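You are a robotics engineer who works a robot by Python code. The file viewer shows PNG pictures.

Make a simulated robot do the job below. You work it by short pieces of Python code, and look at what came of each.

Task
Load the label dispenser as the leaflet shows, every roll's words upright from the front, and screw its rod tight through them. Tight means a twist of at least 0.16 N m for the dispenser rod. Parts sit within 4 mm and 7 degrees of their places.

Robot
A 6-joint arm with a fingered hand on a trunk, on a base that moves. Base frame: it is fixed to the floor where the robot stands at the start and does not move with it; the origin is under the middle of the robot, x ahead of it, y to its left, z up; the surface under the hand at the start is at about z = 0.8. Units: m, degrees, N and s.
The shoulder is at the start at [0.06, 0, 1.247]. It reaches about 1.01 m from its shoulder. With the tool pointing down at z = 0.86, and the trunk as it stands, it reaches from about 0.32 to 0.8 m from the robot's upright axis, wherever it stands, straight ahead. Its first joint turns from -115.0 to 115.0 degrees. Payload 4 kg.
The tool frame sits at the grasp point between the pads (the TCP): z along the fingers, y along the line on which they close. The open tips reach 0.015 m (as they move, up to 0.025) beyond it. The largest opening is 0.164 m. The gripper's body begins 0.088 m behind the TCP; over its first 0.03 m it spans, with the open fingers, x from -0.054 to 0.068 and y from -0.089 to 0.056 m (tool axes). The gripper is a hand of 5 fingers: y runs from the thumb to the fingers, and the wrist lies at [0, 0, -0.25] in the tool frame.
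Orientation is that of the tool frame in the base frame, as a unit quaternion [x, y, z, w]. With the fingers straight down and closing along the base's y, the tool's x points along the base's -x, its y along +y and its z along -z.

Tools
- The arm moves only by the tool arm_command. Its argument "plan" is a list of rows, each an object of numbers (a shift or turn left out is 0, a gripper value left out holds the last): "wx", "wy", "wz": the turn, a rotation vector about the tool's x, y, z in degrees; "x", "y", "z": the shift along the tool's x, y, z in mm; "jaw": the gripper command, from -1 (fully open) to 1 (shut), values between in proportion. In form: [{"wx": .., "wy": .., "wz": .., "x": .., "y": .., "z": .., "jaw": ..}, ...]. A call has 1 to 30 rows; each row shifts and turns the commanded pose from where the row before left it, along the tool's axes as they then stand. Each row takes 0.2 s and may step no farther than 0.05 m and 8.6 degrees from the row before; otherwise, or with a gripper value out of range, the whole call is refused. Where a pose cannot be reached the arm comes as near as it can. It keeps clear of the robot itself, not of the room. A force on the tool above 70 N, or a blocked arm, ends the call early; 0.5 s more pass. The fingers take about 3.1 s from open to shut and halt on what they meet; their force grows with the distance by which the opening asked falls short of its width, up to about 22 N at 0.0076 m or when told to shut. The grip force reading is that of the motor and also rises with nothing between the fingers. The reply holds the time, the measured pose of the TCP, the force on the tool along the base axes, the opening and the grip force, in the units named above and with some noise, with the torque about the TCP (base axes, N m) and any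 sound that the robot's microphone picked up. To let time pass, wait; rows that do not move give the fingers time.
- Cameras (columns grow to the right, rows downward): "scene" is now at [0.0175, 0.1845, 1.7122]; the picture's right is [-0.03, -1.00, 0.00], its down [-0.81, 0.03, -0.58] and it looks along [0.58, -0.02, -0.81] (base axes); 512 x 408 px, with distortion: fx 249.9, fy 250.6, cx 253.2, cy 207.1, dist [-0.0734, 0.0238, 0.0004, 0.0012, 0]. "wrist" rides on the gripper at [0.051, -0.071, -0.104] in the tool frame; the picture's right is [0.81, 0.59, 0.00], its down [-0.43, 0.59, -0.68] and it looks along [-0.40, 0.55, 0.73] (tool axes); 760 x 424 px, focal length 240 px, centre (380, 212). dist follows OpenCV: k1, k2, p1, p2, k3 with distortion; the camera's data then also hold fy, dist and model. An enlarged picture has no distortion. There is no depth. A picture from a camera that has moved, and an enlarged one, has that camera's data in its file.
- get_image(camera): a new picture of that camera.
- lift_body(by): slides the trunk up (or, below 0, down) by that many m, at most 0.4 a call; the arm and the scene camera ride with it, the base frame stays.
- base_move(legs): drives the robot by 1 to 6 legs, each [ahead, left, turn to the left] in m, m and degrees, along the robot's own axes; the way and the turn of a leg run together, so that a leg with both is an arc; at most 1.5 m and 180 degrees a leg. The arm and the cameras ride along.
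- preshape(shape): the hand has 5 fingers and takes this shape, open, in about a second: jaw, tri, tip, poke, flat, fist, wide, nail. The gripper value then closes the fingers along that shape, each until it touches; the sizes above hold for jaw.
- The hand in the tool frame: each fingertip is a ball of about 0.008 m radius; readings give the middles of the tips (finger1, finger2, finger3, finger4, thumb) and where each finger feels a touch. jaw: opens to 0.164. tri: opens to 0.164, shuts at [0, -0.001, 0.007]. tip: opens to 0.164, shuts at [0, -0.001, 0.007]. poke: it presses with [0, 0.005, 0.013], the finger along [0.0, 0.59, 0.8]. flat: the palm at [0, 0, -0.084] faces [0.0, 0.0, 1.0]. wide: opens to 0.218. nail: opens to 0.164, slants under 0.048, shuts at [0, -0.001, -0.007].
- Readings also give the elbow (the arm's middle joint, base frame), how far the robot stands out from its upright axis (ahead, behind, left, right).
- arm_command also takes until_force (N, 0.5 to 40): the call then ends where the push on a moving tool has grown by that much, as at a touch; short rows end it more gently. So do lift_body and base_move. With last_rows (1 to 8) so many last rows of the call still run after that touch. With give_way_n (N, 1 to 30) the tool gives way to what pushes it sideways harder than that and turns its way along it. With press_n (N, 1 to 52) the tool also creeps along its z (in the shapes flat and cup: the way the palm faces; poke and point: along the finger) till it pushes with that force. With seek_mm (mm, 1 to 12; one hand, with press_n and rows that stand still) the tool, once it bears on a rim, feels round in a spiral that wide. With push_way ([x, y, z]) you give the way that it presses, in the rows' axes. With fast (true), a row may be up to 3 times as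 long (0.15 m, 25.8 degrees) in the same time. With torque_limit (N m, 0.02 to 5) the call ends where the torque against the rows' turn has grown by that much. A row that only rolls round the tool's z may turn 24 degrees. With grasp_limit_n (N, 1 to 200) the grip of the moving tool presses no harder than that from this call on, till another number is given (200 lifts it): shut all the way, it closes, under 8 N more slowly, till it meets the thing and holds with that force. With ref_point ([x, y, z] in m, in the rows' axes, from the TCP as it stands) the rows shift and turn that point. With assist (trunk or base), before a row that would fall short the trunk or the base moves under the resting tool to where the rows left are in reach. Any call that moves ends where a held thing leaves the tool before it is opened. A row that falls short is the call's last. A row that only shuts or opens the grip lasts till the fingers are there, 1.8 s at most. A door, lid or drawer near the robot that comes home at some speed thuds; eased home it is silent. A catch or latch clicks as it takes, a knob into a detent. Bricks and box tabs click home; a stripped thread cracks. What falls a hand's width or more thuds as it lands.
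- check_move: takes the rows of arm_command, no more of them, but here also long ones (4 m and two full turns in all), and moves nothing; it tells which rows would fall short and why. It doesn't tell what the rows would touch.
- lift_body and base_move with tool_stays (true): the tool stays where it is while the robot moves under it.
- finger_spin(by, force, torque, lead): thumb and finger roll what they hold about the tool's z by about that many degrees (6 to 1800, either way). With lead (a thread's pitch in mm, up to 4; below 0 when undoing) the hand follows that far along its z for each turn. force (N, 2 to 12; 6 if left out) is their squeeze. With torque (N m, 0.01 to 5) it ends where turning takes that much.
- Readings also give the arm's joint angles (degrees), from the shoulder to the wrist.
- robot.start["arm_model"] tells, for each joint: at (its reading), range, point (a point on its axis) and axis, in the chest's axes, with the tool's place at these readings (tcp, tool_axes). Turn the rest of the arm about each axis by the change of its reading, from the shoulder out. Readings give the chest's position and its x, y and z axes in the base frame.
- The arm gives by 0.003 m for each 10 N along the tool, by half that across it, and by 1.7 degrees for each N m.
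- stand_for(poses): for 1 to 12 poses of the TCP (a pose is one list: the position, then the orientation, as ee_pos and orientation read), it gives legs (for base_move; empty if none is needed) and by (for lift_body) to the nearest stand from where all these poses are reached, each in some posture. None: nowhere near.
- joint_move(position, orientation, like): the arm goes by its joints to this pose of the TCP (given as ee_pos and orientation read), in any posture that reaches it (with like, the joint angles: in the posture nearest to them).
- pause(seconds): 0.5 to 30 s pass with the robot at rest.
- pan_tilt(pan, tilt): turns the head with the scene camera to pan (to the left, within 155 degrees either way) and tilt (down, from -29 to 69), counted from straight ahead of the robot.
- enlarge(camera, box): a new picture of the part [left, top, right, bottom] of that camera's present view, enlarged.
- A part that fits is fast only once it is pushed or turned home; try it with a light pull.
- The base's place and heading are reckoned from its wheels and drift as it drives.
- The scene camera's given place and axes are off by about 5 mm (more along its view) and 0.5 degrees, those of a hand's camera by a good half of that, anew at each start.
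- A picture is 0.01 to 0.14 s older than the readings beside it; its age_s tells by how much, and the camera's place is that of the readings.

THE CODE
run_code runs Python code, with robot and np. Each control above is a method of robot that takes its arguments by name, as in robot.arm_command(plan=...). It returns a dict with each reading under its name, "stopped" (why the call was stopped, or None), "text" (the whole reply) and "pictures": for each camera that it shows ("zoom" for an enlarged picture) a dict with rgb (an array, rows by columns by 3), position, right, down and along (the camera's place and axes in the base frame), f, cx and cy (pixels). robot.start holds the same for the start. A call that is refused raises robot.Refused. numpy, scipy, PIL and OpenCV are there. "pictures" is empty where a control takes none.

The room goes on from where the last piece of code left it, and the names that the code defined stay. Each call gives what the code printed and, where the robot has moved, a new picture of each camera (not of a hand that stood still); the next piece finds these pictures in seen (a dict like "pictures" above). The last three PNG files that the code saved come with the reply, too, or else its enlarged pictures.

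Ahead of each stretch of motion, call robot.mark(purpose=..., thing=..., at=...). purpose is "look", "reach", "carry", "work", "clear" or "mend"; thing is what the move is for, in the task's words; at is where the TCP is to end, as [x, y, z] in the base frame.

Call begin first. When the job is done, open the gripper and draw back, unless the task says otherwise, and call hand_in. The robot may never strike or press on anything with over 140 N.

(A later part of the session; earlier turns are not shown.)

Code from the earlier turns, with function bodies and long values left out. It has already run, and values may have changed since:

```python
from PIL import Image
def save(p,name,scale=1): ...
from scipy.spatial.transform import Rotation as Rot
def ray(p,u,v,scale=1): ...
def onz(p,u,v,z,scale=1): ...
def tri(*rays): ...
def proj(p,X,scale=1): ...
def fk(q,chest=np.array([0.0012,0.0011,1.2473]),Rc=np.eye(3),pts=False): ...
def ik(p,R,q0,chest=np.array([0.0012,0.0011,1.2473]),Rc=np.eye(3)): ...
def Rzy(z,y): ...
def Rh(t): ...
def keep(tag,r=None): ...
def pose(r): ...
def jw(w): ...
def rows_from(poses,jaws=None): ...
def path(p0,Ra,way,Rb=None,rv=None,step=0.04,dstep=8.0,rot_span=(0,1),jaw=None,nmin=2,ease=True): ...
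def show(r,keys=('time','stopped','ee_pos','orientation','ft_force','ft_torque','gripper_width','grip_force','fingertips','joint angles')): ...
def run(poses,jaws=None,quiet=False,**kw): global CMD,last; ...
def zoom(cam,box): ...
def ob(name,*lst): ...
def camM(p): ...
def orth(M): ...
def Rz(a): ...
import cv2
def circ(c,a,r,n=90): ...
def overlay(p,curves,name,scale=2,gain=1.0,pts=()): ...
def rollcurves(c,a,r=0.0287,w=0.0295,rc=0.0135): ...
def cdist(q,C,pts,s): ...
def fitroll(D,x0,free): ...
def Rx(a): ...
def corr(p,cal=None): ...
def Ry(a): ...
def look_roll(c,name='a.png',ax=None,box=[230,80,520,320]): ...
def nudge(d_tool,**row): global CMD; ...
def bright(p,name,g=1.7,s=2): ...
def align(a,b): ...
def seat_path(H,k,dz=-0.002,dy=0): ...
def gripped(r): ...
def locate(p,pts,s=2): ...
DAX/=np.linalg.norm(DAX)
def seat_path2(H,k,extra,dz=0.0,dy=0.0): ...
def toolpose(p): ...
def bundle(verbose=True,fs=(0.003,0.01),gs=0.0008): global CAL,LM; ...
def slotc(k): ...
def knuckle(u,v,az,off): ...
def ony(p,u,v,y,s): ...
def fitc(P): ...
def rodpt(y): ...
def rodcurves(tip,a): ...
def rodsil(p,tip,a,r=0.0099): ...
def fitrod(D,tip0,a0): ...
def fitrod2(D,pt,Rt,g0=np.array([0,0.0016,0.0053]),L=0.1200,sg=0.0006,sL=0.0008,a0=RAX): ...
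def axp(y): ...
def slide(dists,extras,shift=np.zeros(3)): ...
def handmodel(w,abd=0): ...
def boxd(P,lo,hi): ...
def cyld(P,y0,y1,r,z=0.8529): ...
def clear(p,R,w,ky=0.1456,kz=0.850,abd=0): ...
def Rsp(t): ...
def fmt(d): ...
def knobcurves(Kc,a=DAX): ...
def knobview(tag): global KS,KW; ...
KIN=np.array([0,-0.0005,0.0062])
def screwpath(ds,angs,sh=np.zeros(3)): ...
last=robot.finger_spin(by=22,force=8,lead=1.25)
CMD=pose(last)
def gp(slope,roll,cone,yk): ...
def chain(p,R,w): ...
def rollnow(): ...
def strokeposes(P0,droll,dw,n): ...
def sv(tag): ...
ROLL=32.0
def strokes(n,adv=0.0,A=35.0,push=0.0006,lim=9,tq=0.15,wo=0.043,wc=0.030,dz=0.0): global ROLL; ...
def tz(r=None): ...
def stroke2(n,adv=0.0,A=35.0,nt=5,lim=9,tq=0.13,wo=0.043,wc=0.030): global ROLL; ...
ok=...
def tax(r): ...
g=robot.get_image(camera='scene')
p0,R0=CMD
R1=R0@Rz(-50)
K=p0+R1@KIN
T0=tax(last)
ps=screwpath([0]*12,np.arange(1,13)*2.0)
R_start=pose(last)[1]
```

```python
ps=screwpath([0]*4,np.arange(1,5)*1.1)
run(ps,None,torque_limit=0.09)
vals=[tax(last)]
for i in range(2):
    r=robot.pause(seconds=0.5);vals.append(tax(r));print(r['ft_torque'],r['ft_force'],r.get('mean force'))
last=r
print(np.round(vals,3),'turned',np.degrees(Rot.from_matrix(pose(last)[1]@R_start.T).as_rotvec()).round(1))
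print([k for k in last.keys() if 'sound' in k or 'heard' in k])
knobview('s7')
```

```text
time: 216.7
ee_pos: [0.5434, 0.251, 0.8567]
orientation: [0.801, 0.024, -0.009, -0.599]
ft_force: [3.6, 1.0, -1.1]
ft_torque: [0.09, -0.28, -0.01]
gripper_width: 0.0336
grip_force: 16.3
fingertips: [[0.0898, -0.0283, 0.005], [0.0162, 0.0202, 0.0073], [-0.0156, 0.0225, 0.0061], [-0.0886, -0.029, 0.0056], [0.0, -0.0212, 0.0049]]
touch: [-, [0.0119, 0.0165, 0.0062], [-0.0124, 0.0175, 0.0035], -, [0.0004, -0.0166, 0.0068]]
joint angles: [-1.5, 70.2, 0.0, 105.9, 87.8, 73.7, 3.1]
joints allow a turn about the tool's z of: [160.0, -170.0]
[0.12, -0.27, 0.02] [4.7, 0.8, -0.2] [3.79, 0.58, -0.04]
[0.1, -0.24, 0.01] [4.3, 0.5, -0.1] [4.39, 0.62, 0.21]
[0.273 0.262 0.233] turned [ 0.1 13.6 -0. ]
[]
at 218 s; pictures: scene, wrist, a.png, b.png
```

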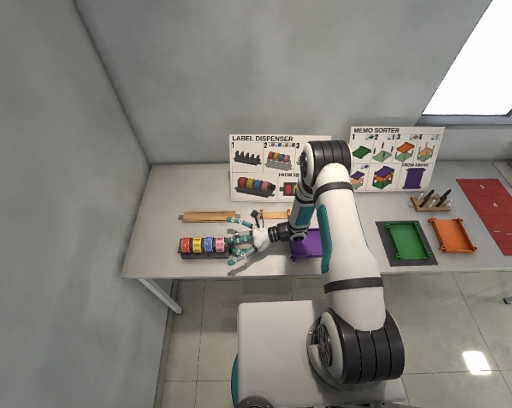

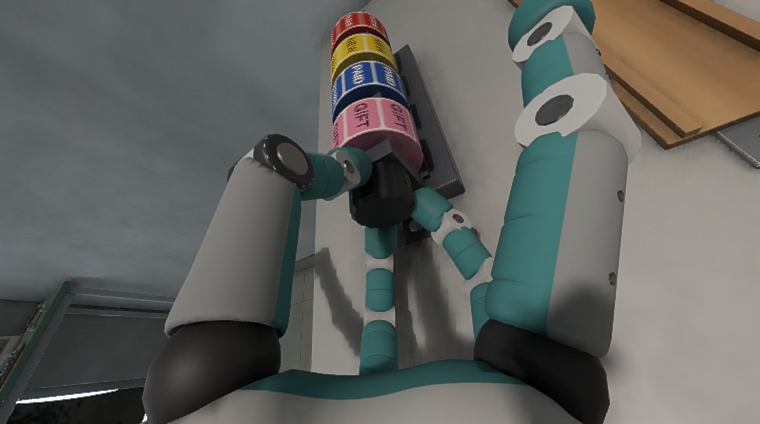

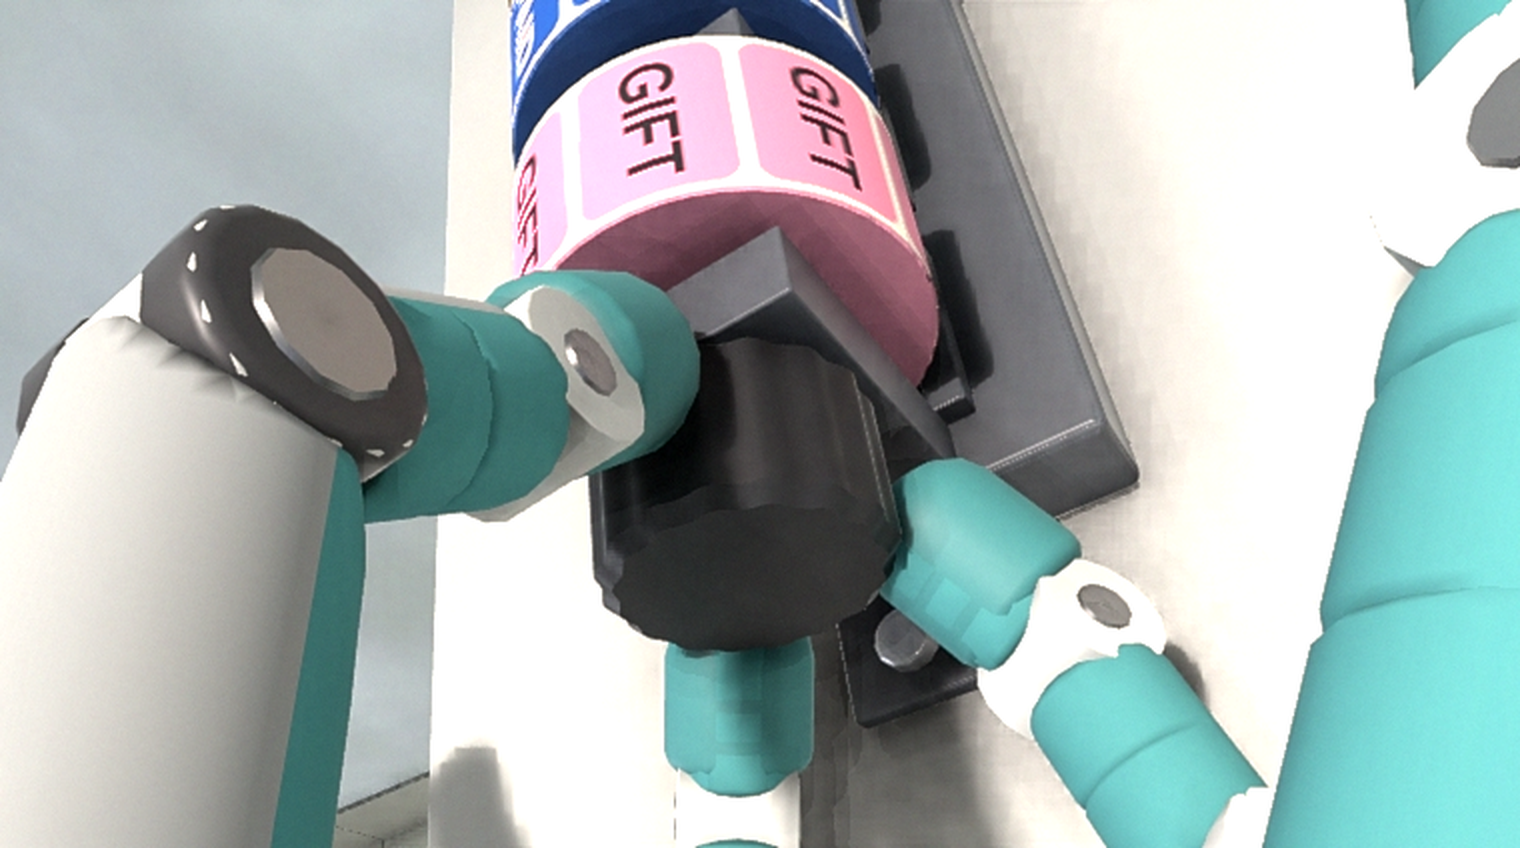

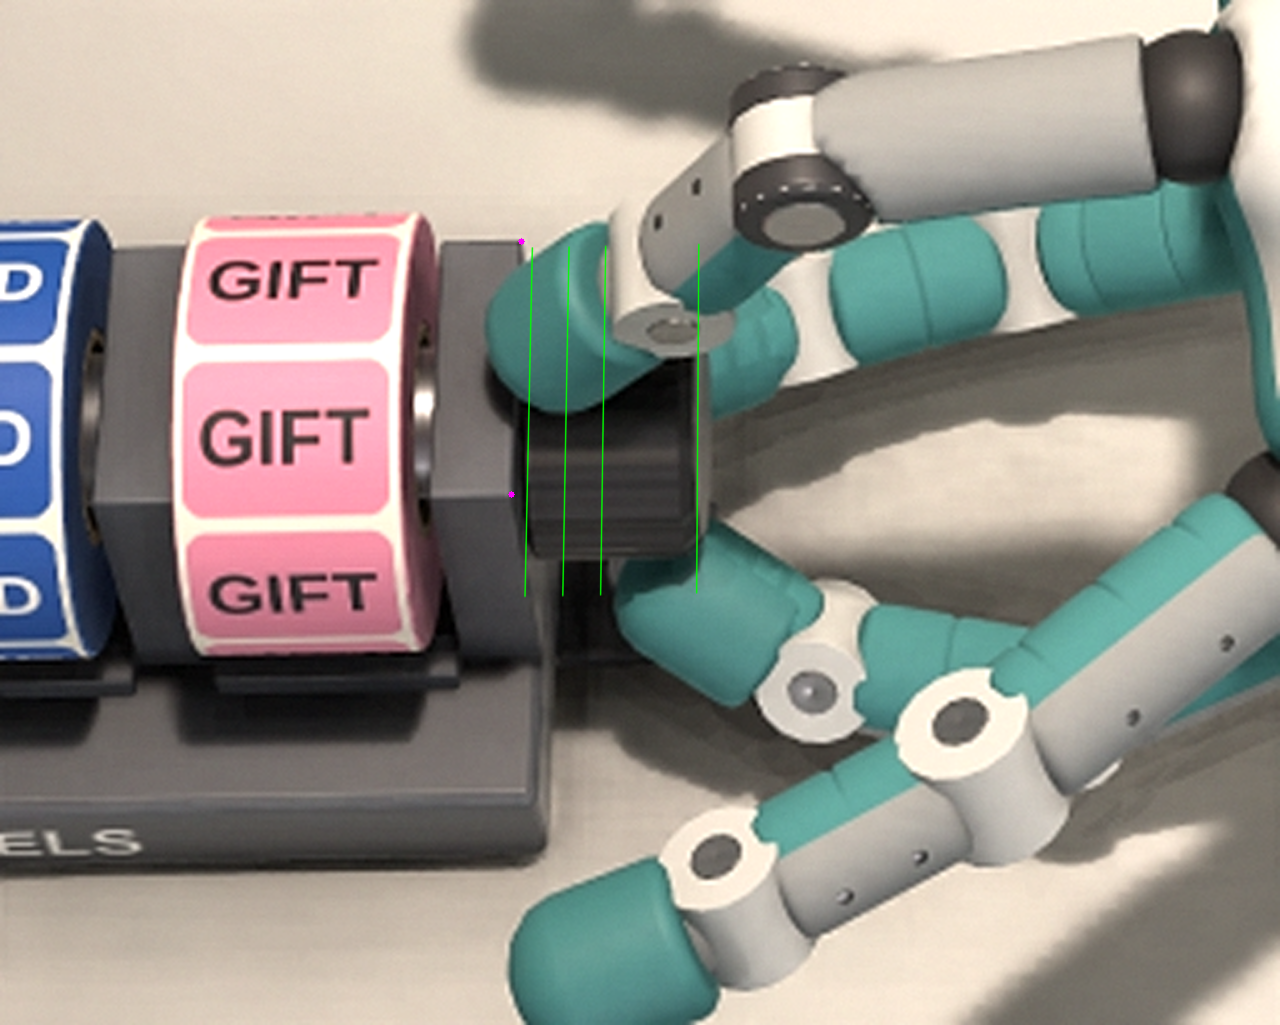

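```python
p0,R0=CMD
offs=[[0,0,0],[0,-0.006,0],[0,-0.016,0.002],[0,-0.030,0.010],[0,-0.043,0.028],[0,-0.053,0.053],[0,-0.060,0.080],[0,-0.064,0.102],[0,-0.065,0.112]]
ps=[CMD]+[(p0+np.array(o),R0) for o in offs]
js=[None,jw(0.050),None,None,None,jw(0.075),None,None,None,None]
for (p,R),w in zip(ps[1:],[0.05]*4+[0.075]*5): print(fmt(clear(p,R,w,ky=0.246,kz=0.8529)))
c=robot.check_move(plan=rows_from(ps,js));print(c['text'])
```

```text
{'table': 11, 'purple': 42, 'walls': 9, 'base': 10, 'rolls': 7, 'knob': 2, 'rod': 10}
{'table': 11, 'purple': 42, 'walls': 11, 'base': 15, 'rolls': 13, 'knob': 2, 'rod': 10}
{'table': 13, 'purple': 44, 'walls': 19, 'base': 25, 'rolls': 23, 'knob': 6, 'rod': 12}
{'table': 21, 'purple': 51, 'walls': 34, 'base': 41, 'rolls': 39, 'knob': 16, 'rod': 19}
{'table': 31, 'purple': 64, 'walls': 56, 'base': 59, 'rolls': 63, 'knob': 32, 'rod': 35}
{'table': 56, 'purple': 77, 'walls': 66, 'base': 80, 'rolls': 77, 'knob': 44, 'rod': 47}
{'table': 83, 'purple': 98, 'walls': 79, 'base': 103, 'rolls': 88, 'knob': 59, 'rod': 64}
{'table': 105, 'purple': 117, 'walls': 92, 'base': 122, 'rolls': 99, 'knob': 74, 'rod': 80}
{'table': 115, 'purple': 126, 'walls': 98, 'base': 130, 'rolls': 105, 'knob': 82, 'rod': 88}
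every row is in reach
fingertips at the last pose, as now bent (base frame): [[0.631, 0.203, 0.995], [0.559, 0.188, 0.947], [0.528, 0.185, 0.944], [0.453, 0.195, 0.994], [0.542, 0.197, 0.987]]
at 218 s; pictures: scene, wrist
```

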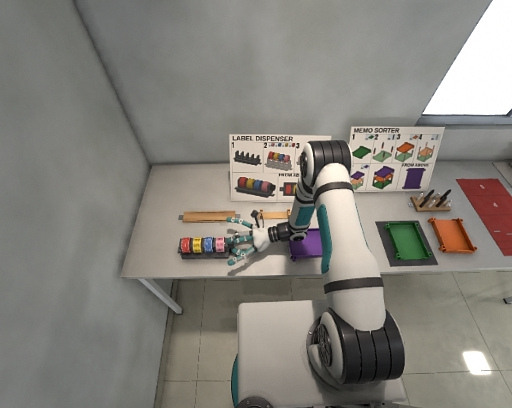

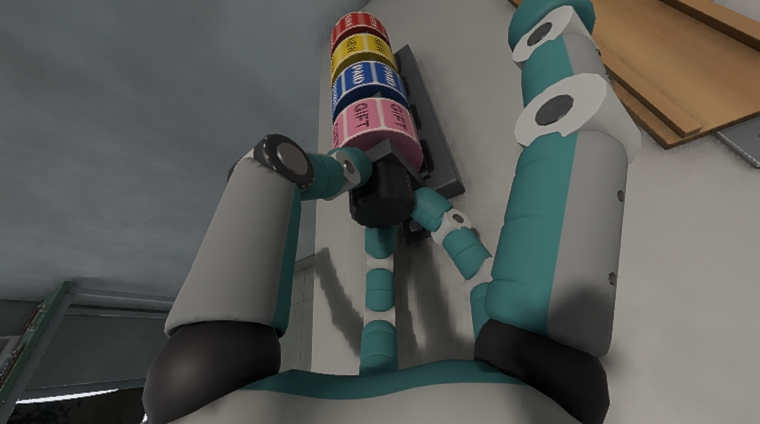

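```python
robot.mark(purpose="clear",thing="dispenser rod",at=[float(v) for v in np.round(ps[-1][0],3)])
js=[None,jw(0.050),None,None,None,None,-1.0,None,None,None]
run(ps,js)
A=zoom('scene',[172,226,252,268]);bright(A,'a.png',1.3,2.5)
knobview_=zoom('scene',[210,232,254,262]);knobview_['g']='Sfin'
cur=[np.array([axp(0.2706-d)+[-0.026,0,0],axp(0.2706-d)+[0.026,0,0]]) for d in (0,0.0227)]
overlay(knobview_,cur,'b.png',scale=2.0,gain=1.4)
L=zoom('scene',[222,128,338,206]);bright(L,'c.png',1.1,2.8)
```

```text
time: 221.9
ee_pos: [0.5435, 0.185, 0.9685]
orientation: [0.801, 0.024, -0.009, -0.599]
ft_force: [0.3, -0.6, 0.2]
ft_torque: [0.01, -0.01, 0.04]
gripper_width: 0.1633
grip_force: 0.0
fingertips: [[0.1123, -0.0376, -0.0108], [0.0521, 0.0735, 0.0078], [-0.053, 0.073, 0.0075], [-0.1142, -0.0357, -0.0116], [-0.0002, -0.0906, 0.0067]]
joint angles: [7.6, 52.4, 0.0, 117.1, 77.0, 75.6, 9.8]
joints allow a turn about the tool's z of: [160.0, -180.0]
at 222 s; pictures: scene, wrist, a.png, b.png, c.png
```

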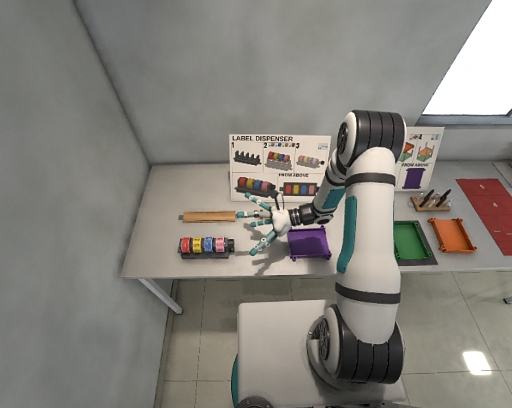

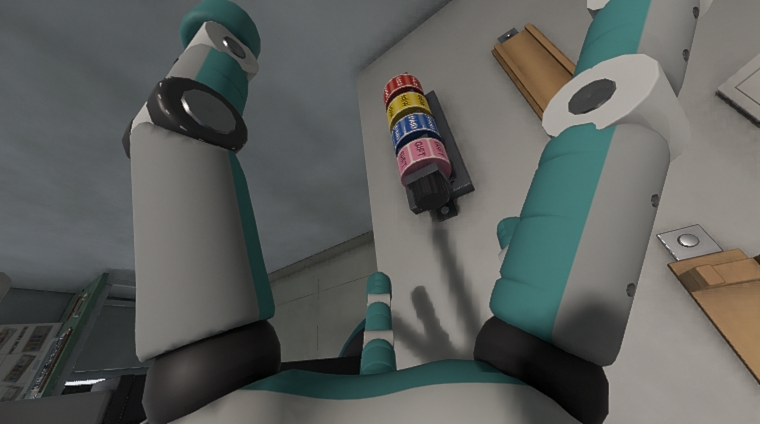

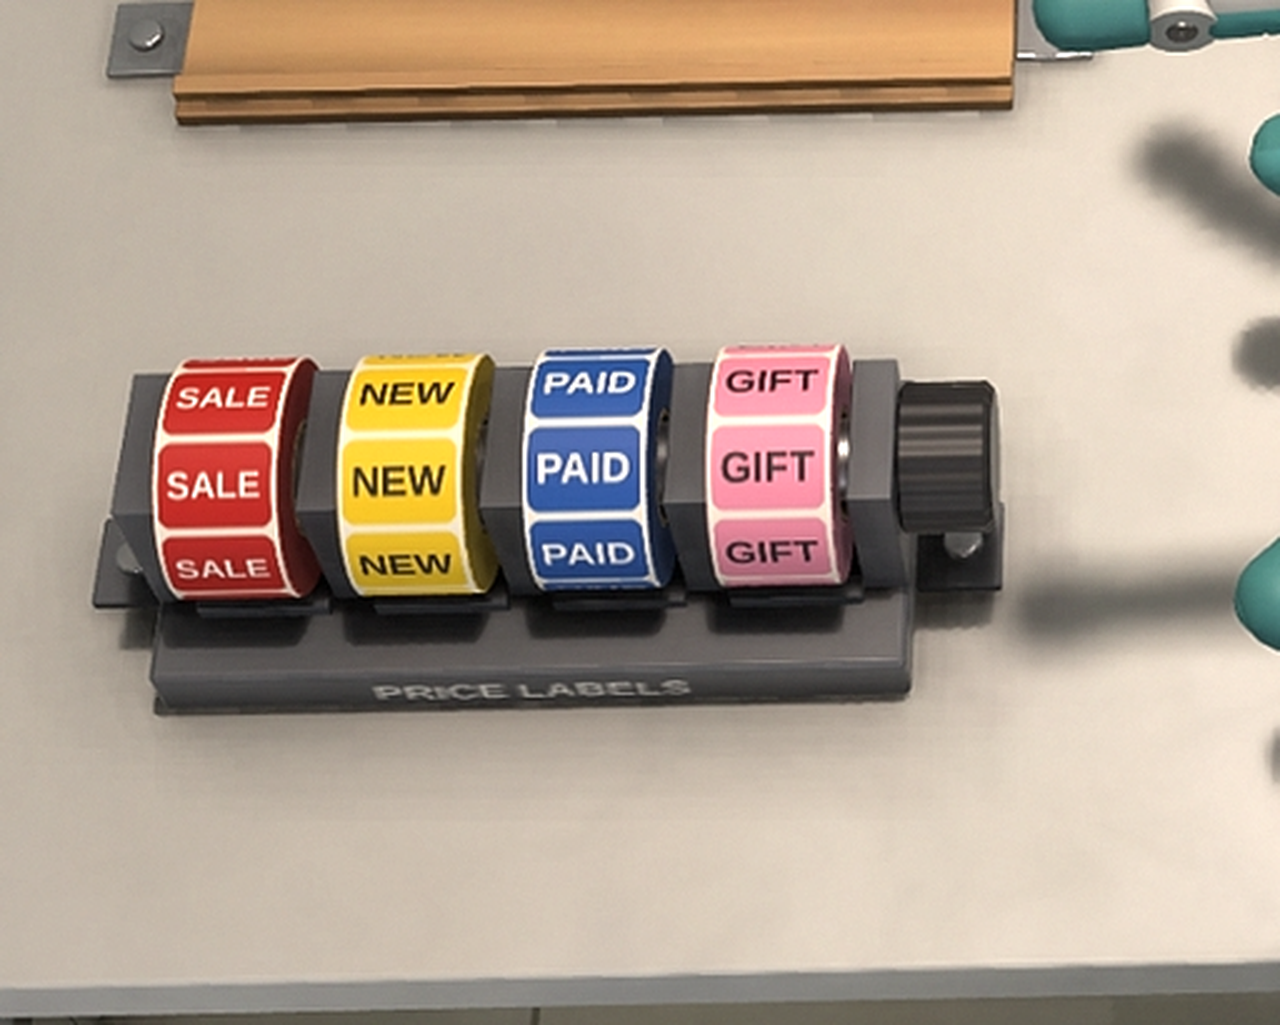

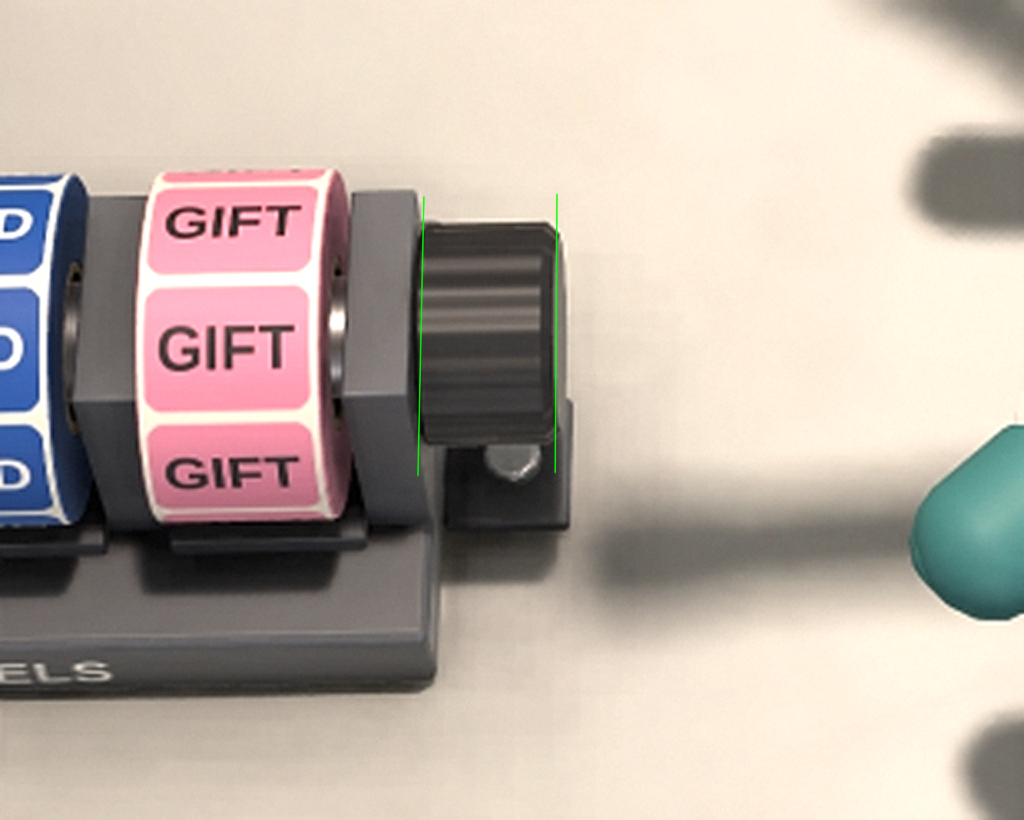

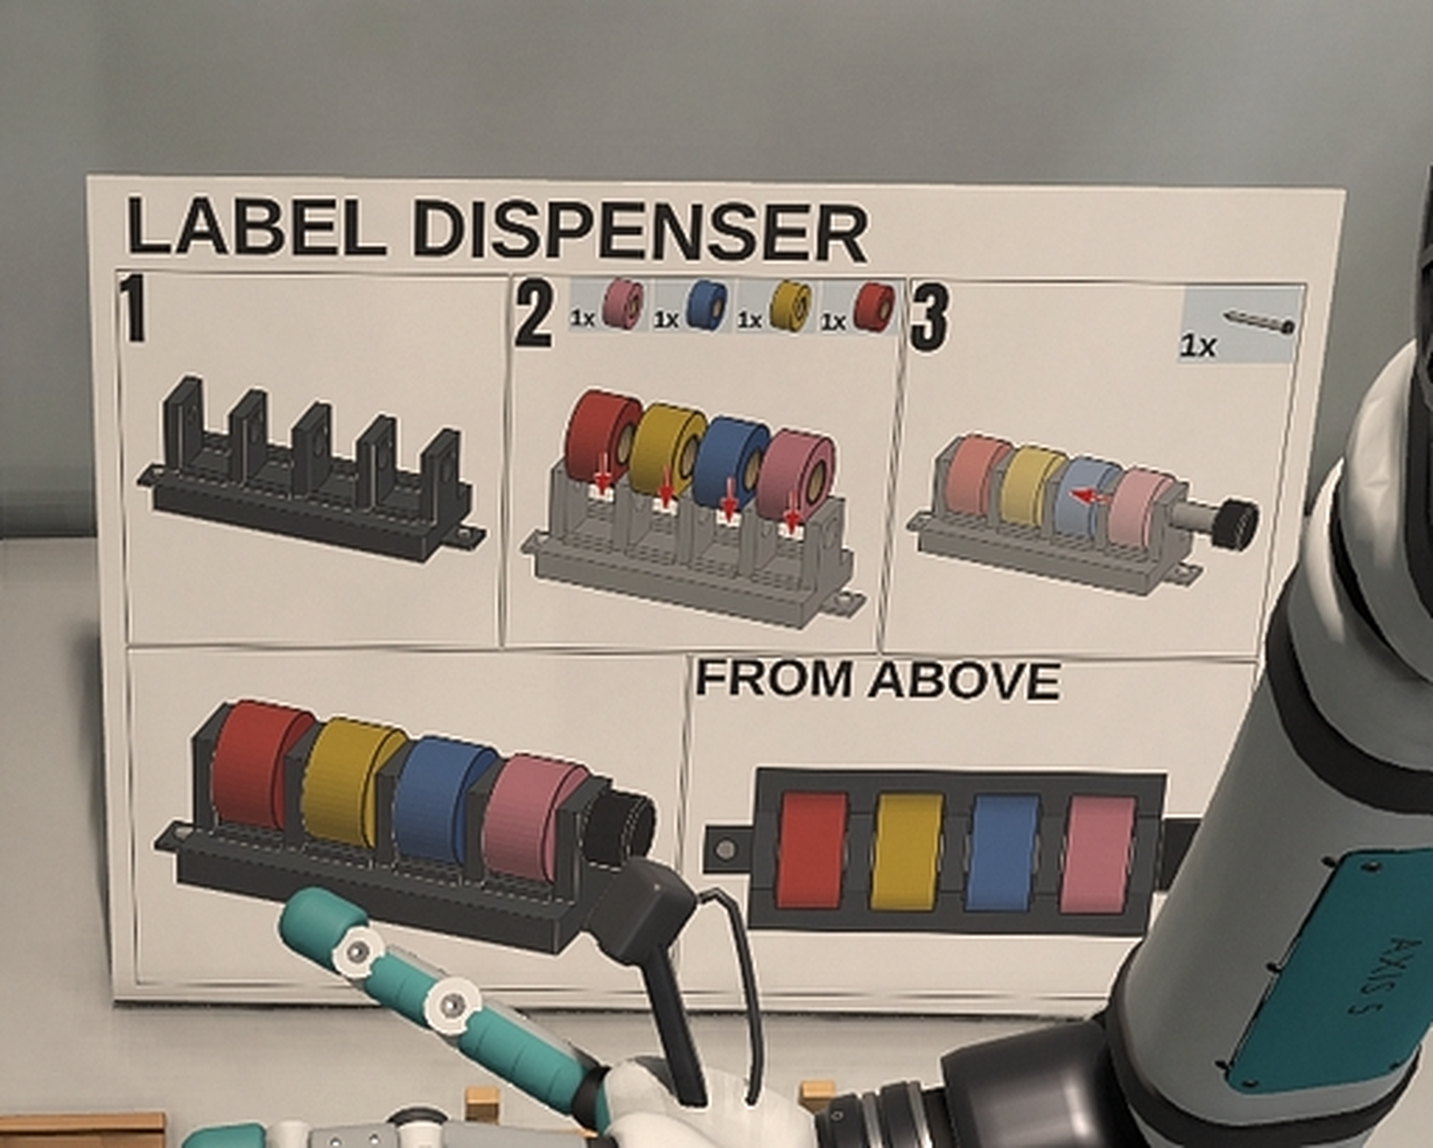

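```python
S0=robot.start['pictures']['scene'];S1=robot.get_image(camera='scene')['pictures']['scene']
def top(p):
    xs=np.linspace(0.95,0.38,330);ys=np.linspace(0.70,-1.10,1040)
    X,Y=np.meshgrid(xs,ys,indexing='ij');P=np.stack([X,Y,np.full_like(X,0.81)],-1)-np.array(p['position'])
    c=np.stack([P@np.array(p['right']),P@np.array(p['down']),P@np.array(p['along'])],-1)
    x=c[...,0]/c[...,2];y=c[...,1]/c[...,2];r2=x*x+y*y;k=1-0.0734*r2+0.0238*r2*r2
    u=249.9*x*k+253.2;v=250.6*y*k+207.1
    return cv2.remap(np.ascontiguousarray(p['rgb']),u.astype(np.float32),v.astype(np.float32),cv2.INTER_CUBIC)
im=np.vstack([top(S0),top(S1)]);Image.fromarray(cv2.resize(im,None,fx=1.4,fy=1.4,interpolation=cv2.INTER_CUBIC)).save('a.png')
```

```text
at 222 s; pictures: a.png
```

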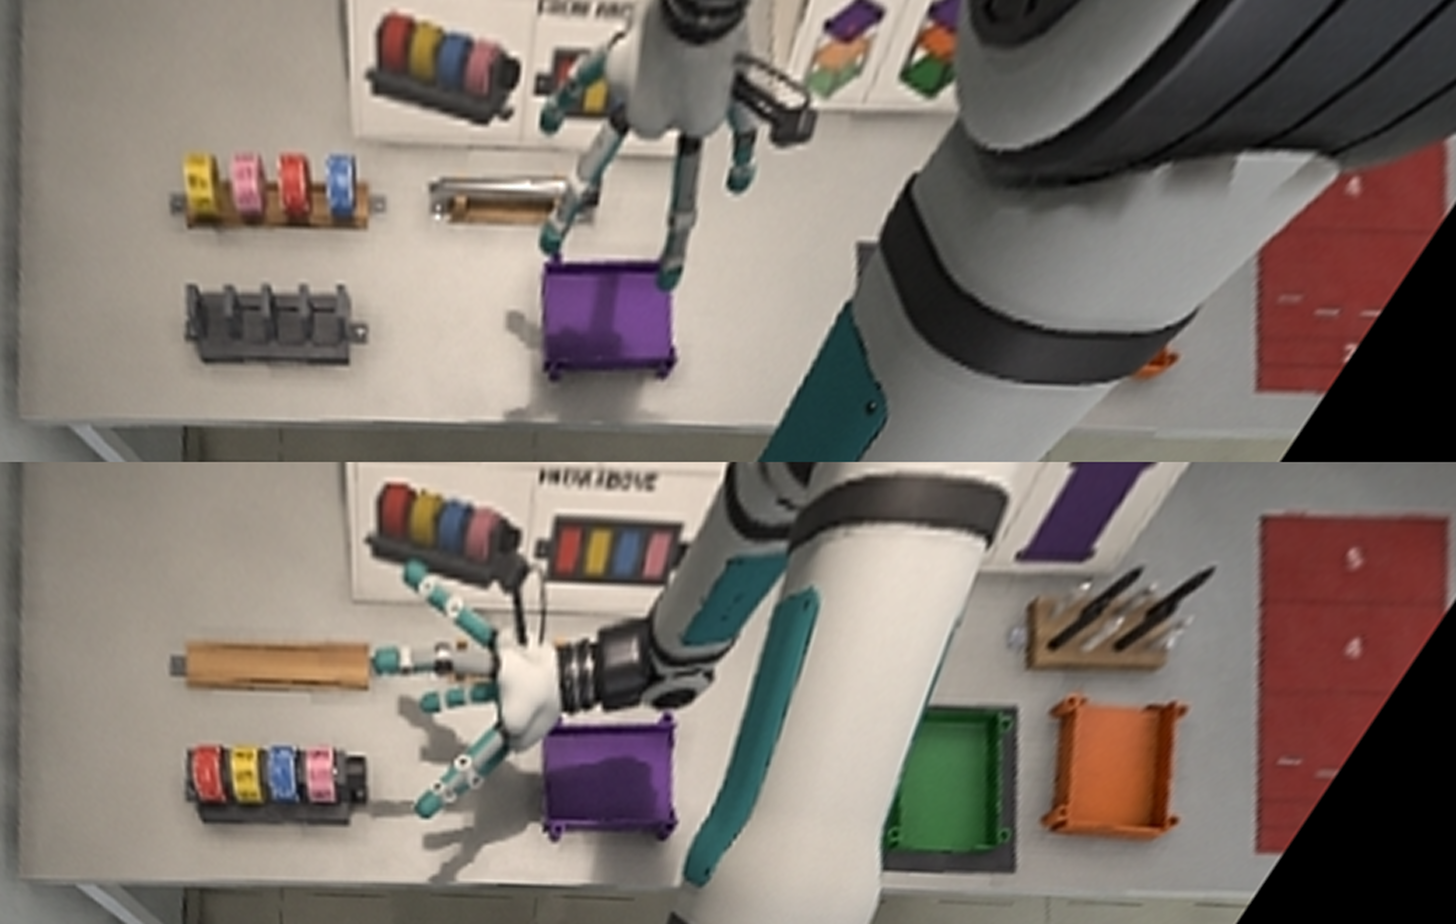

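Request:
hand_in()

```text
Handed in.
```

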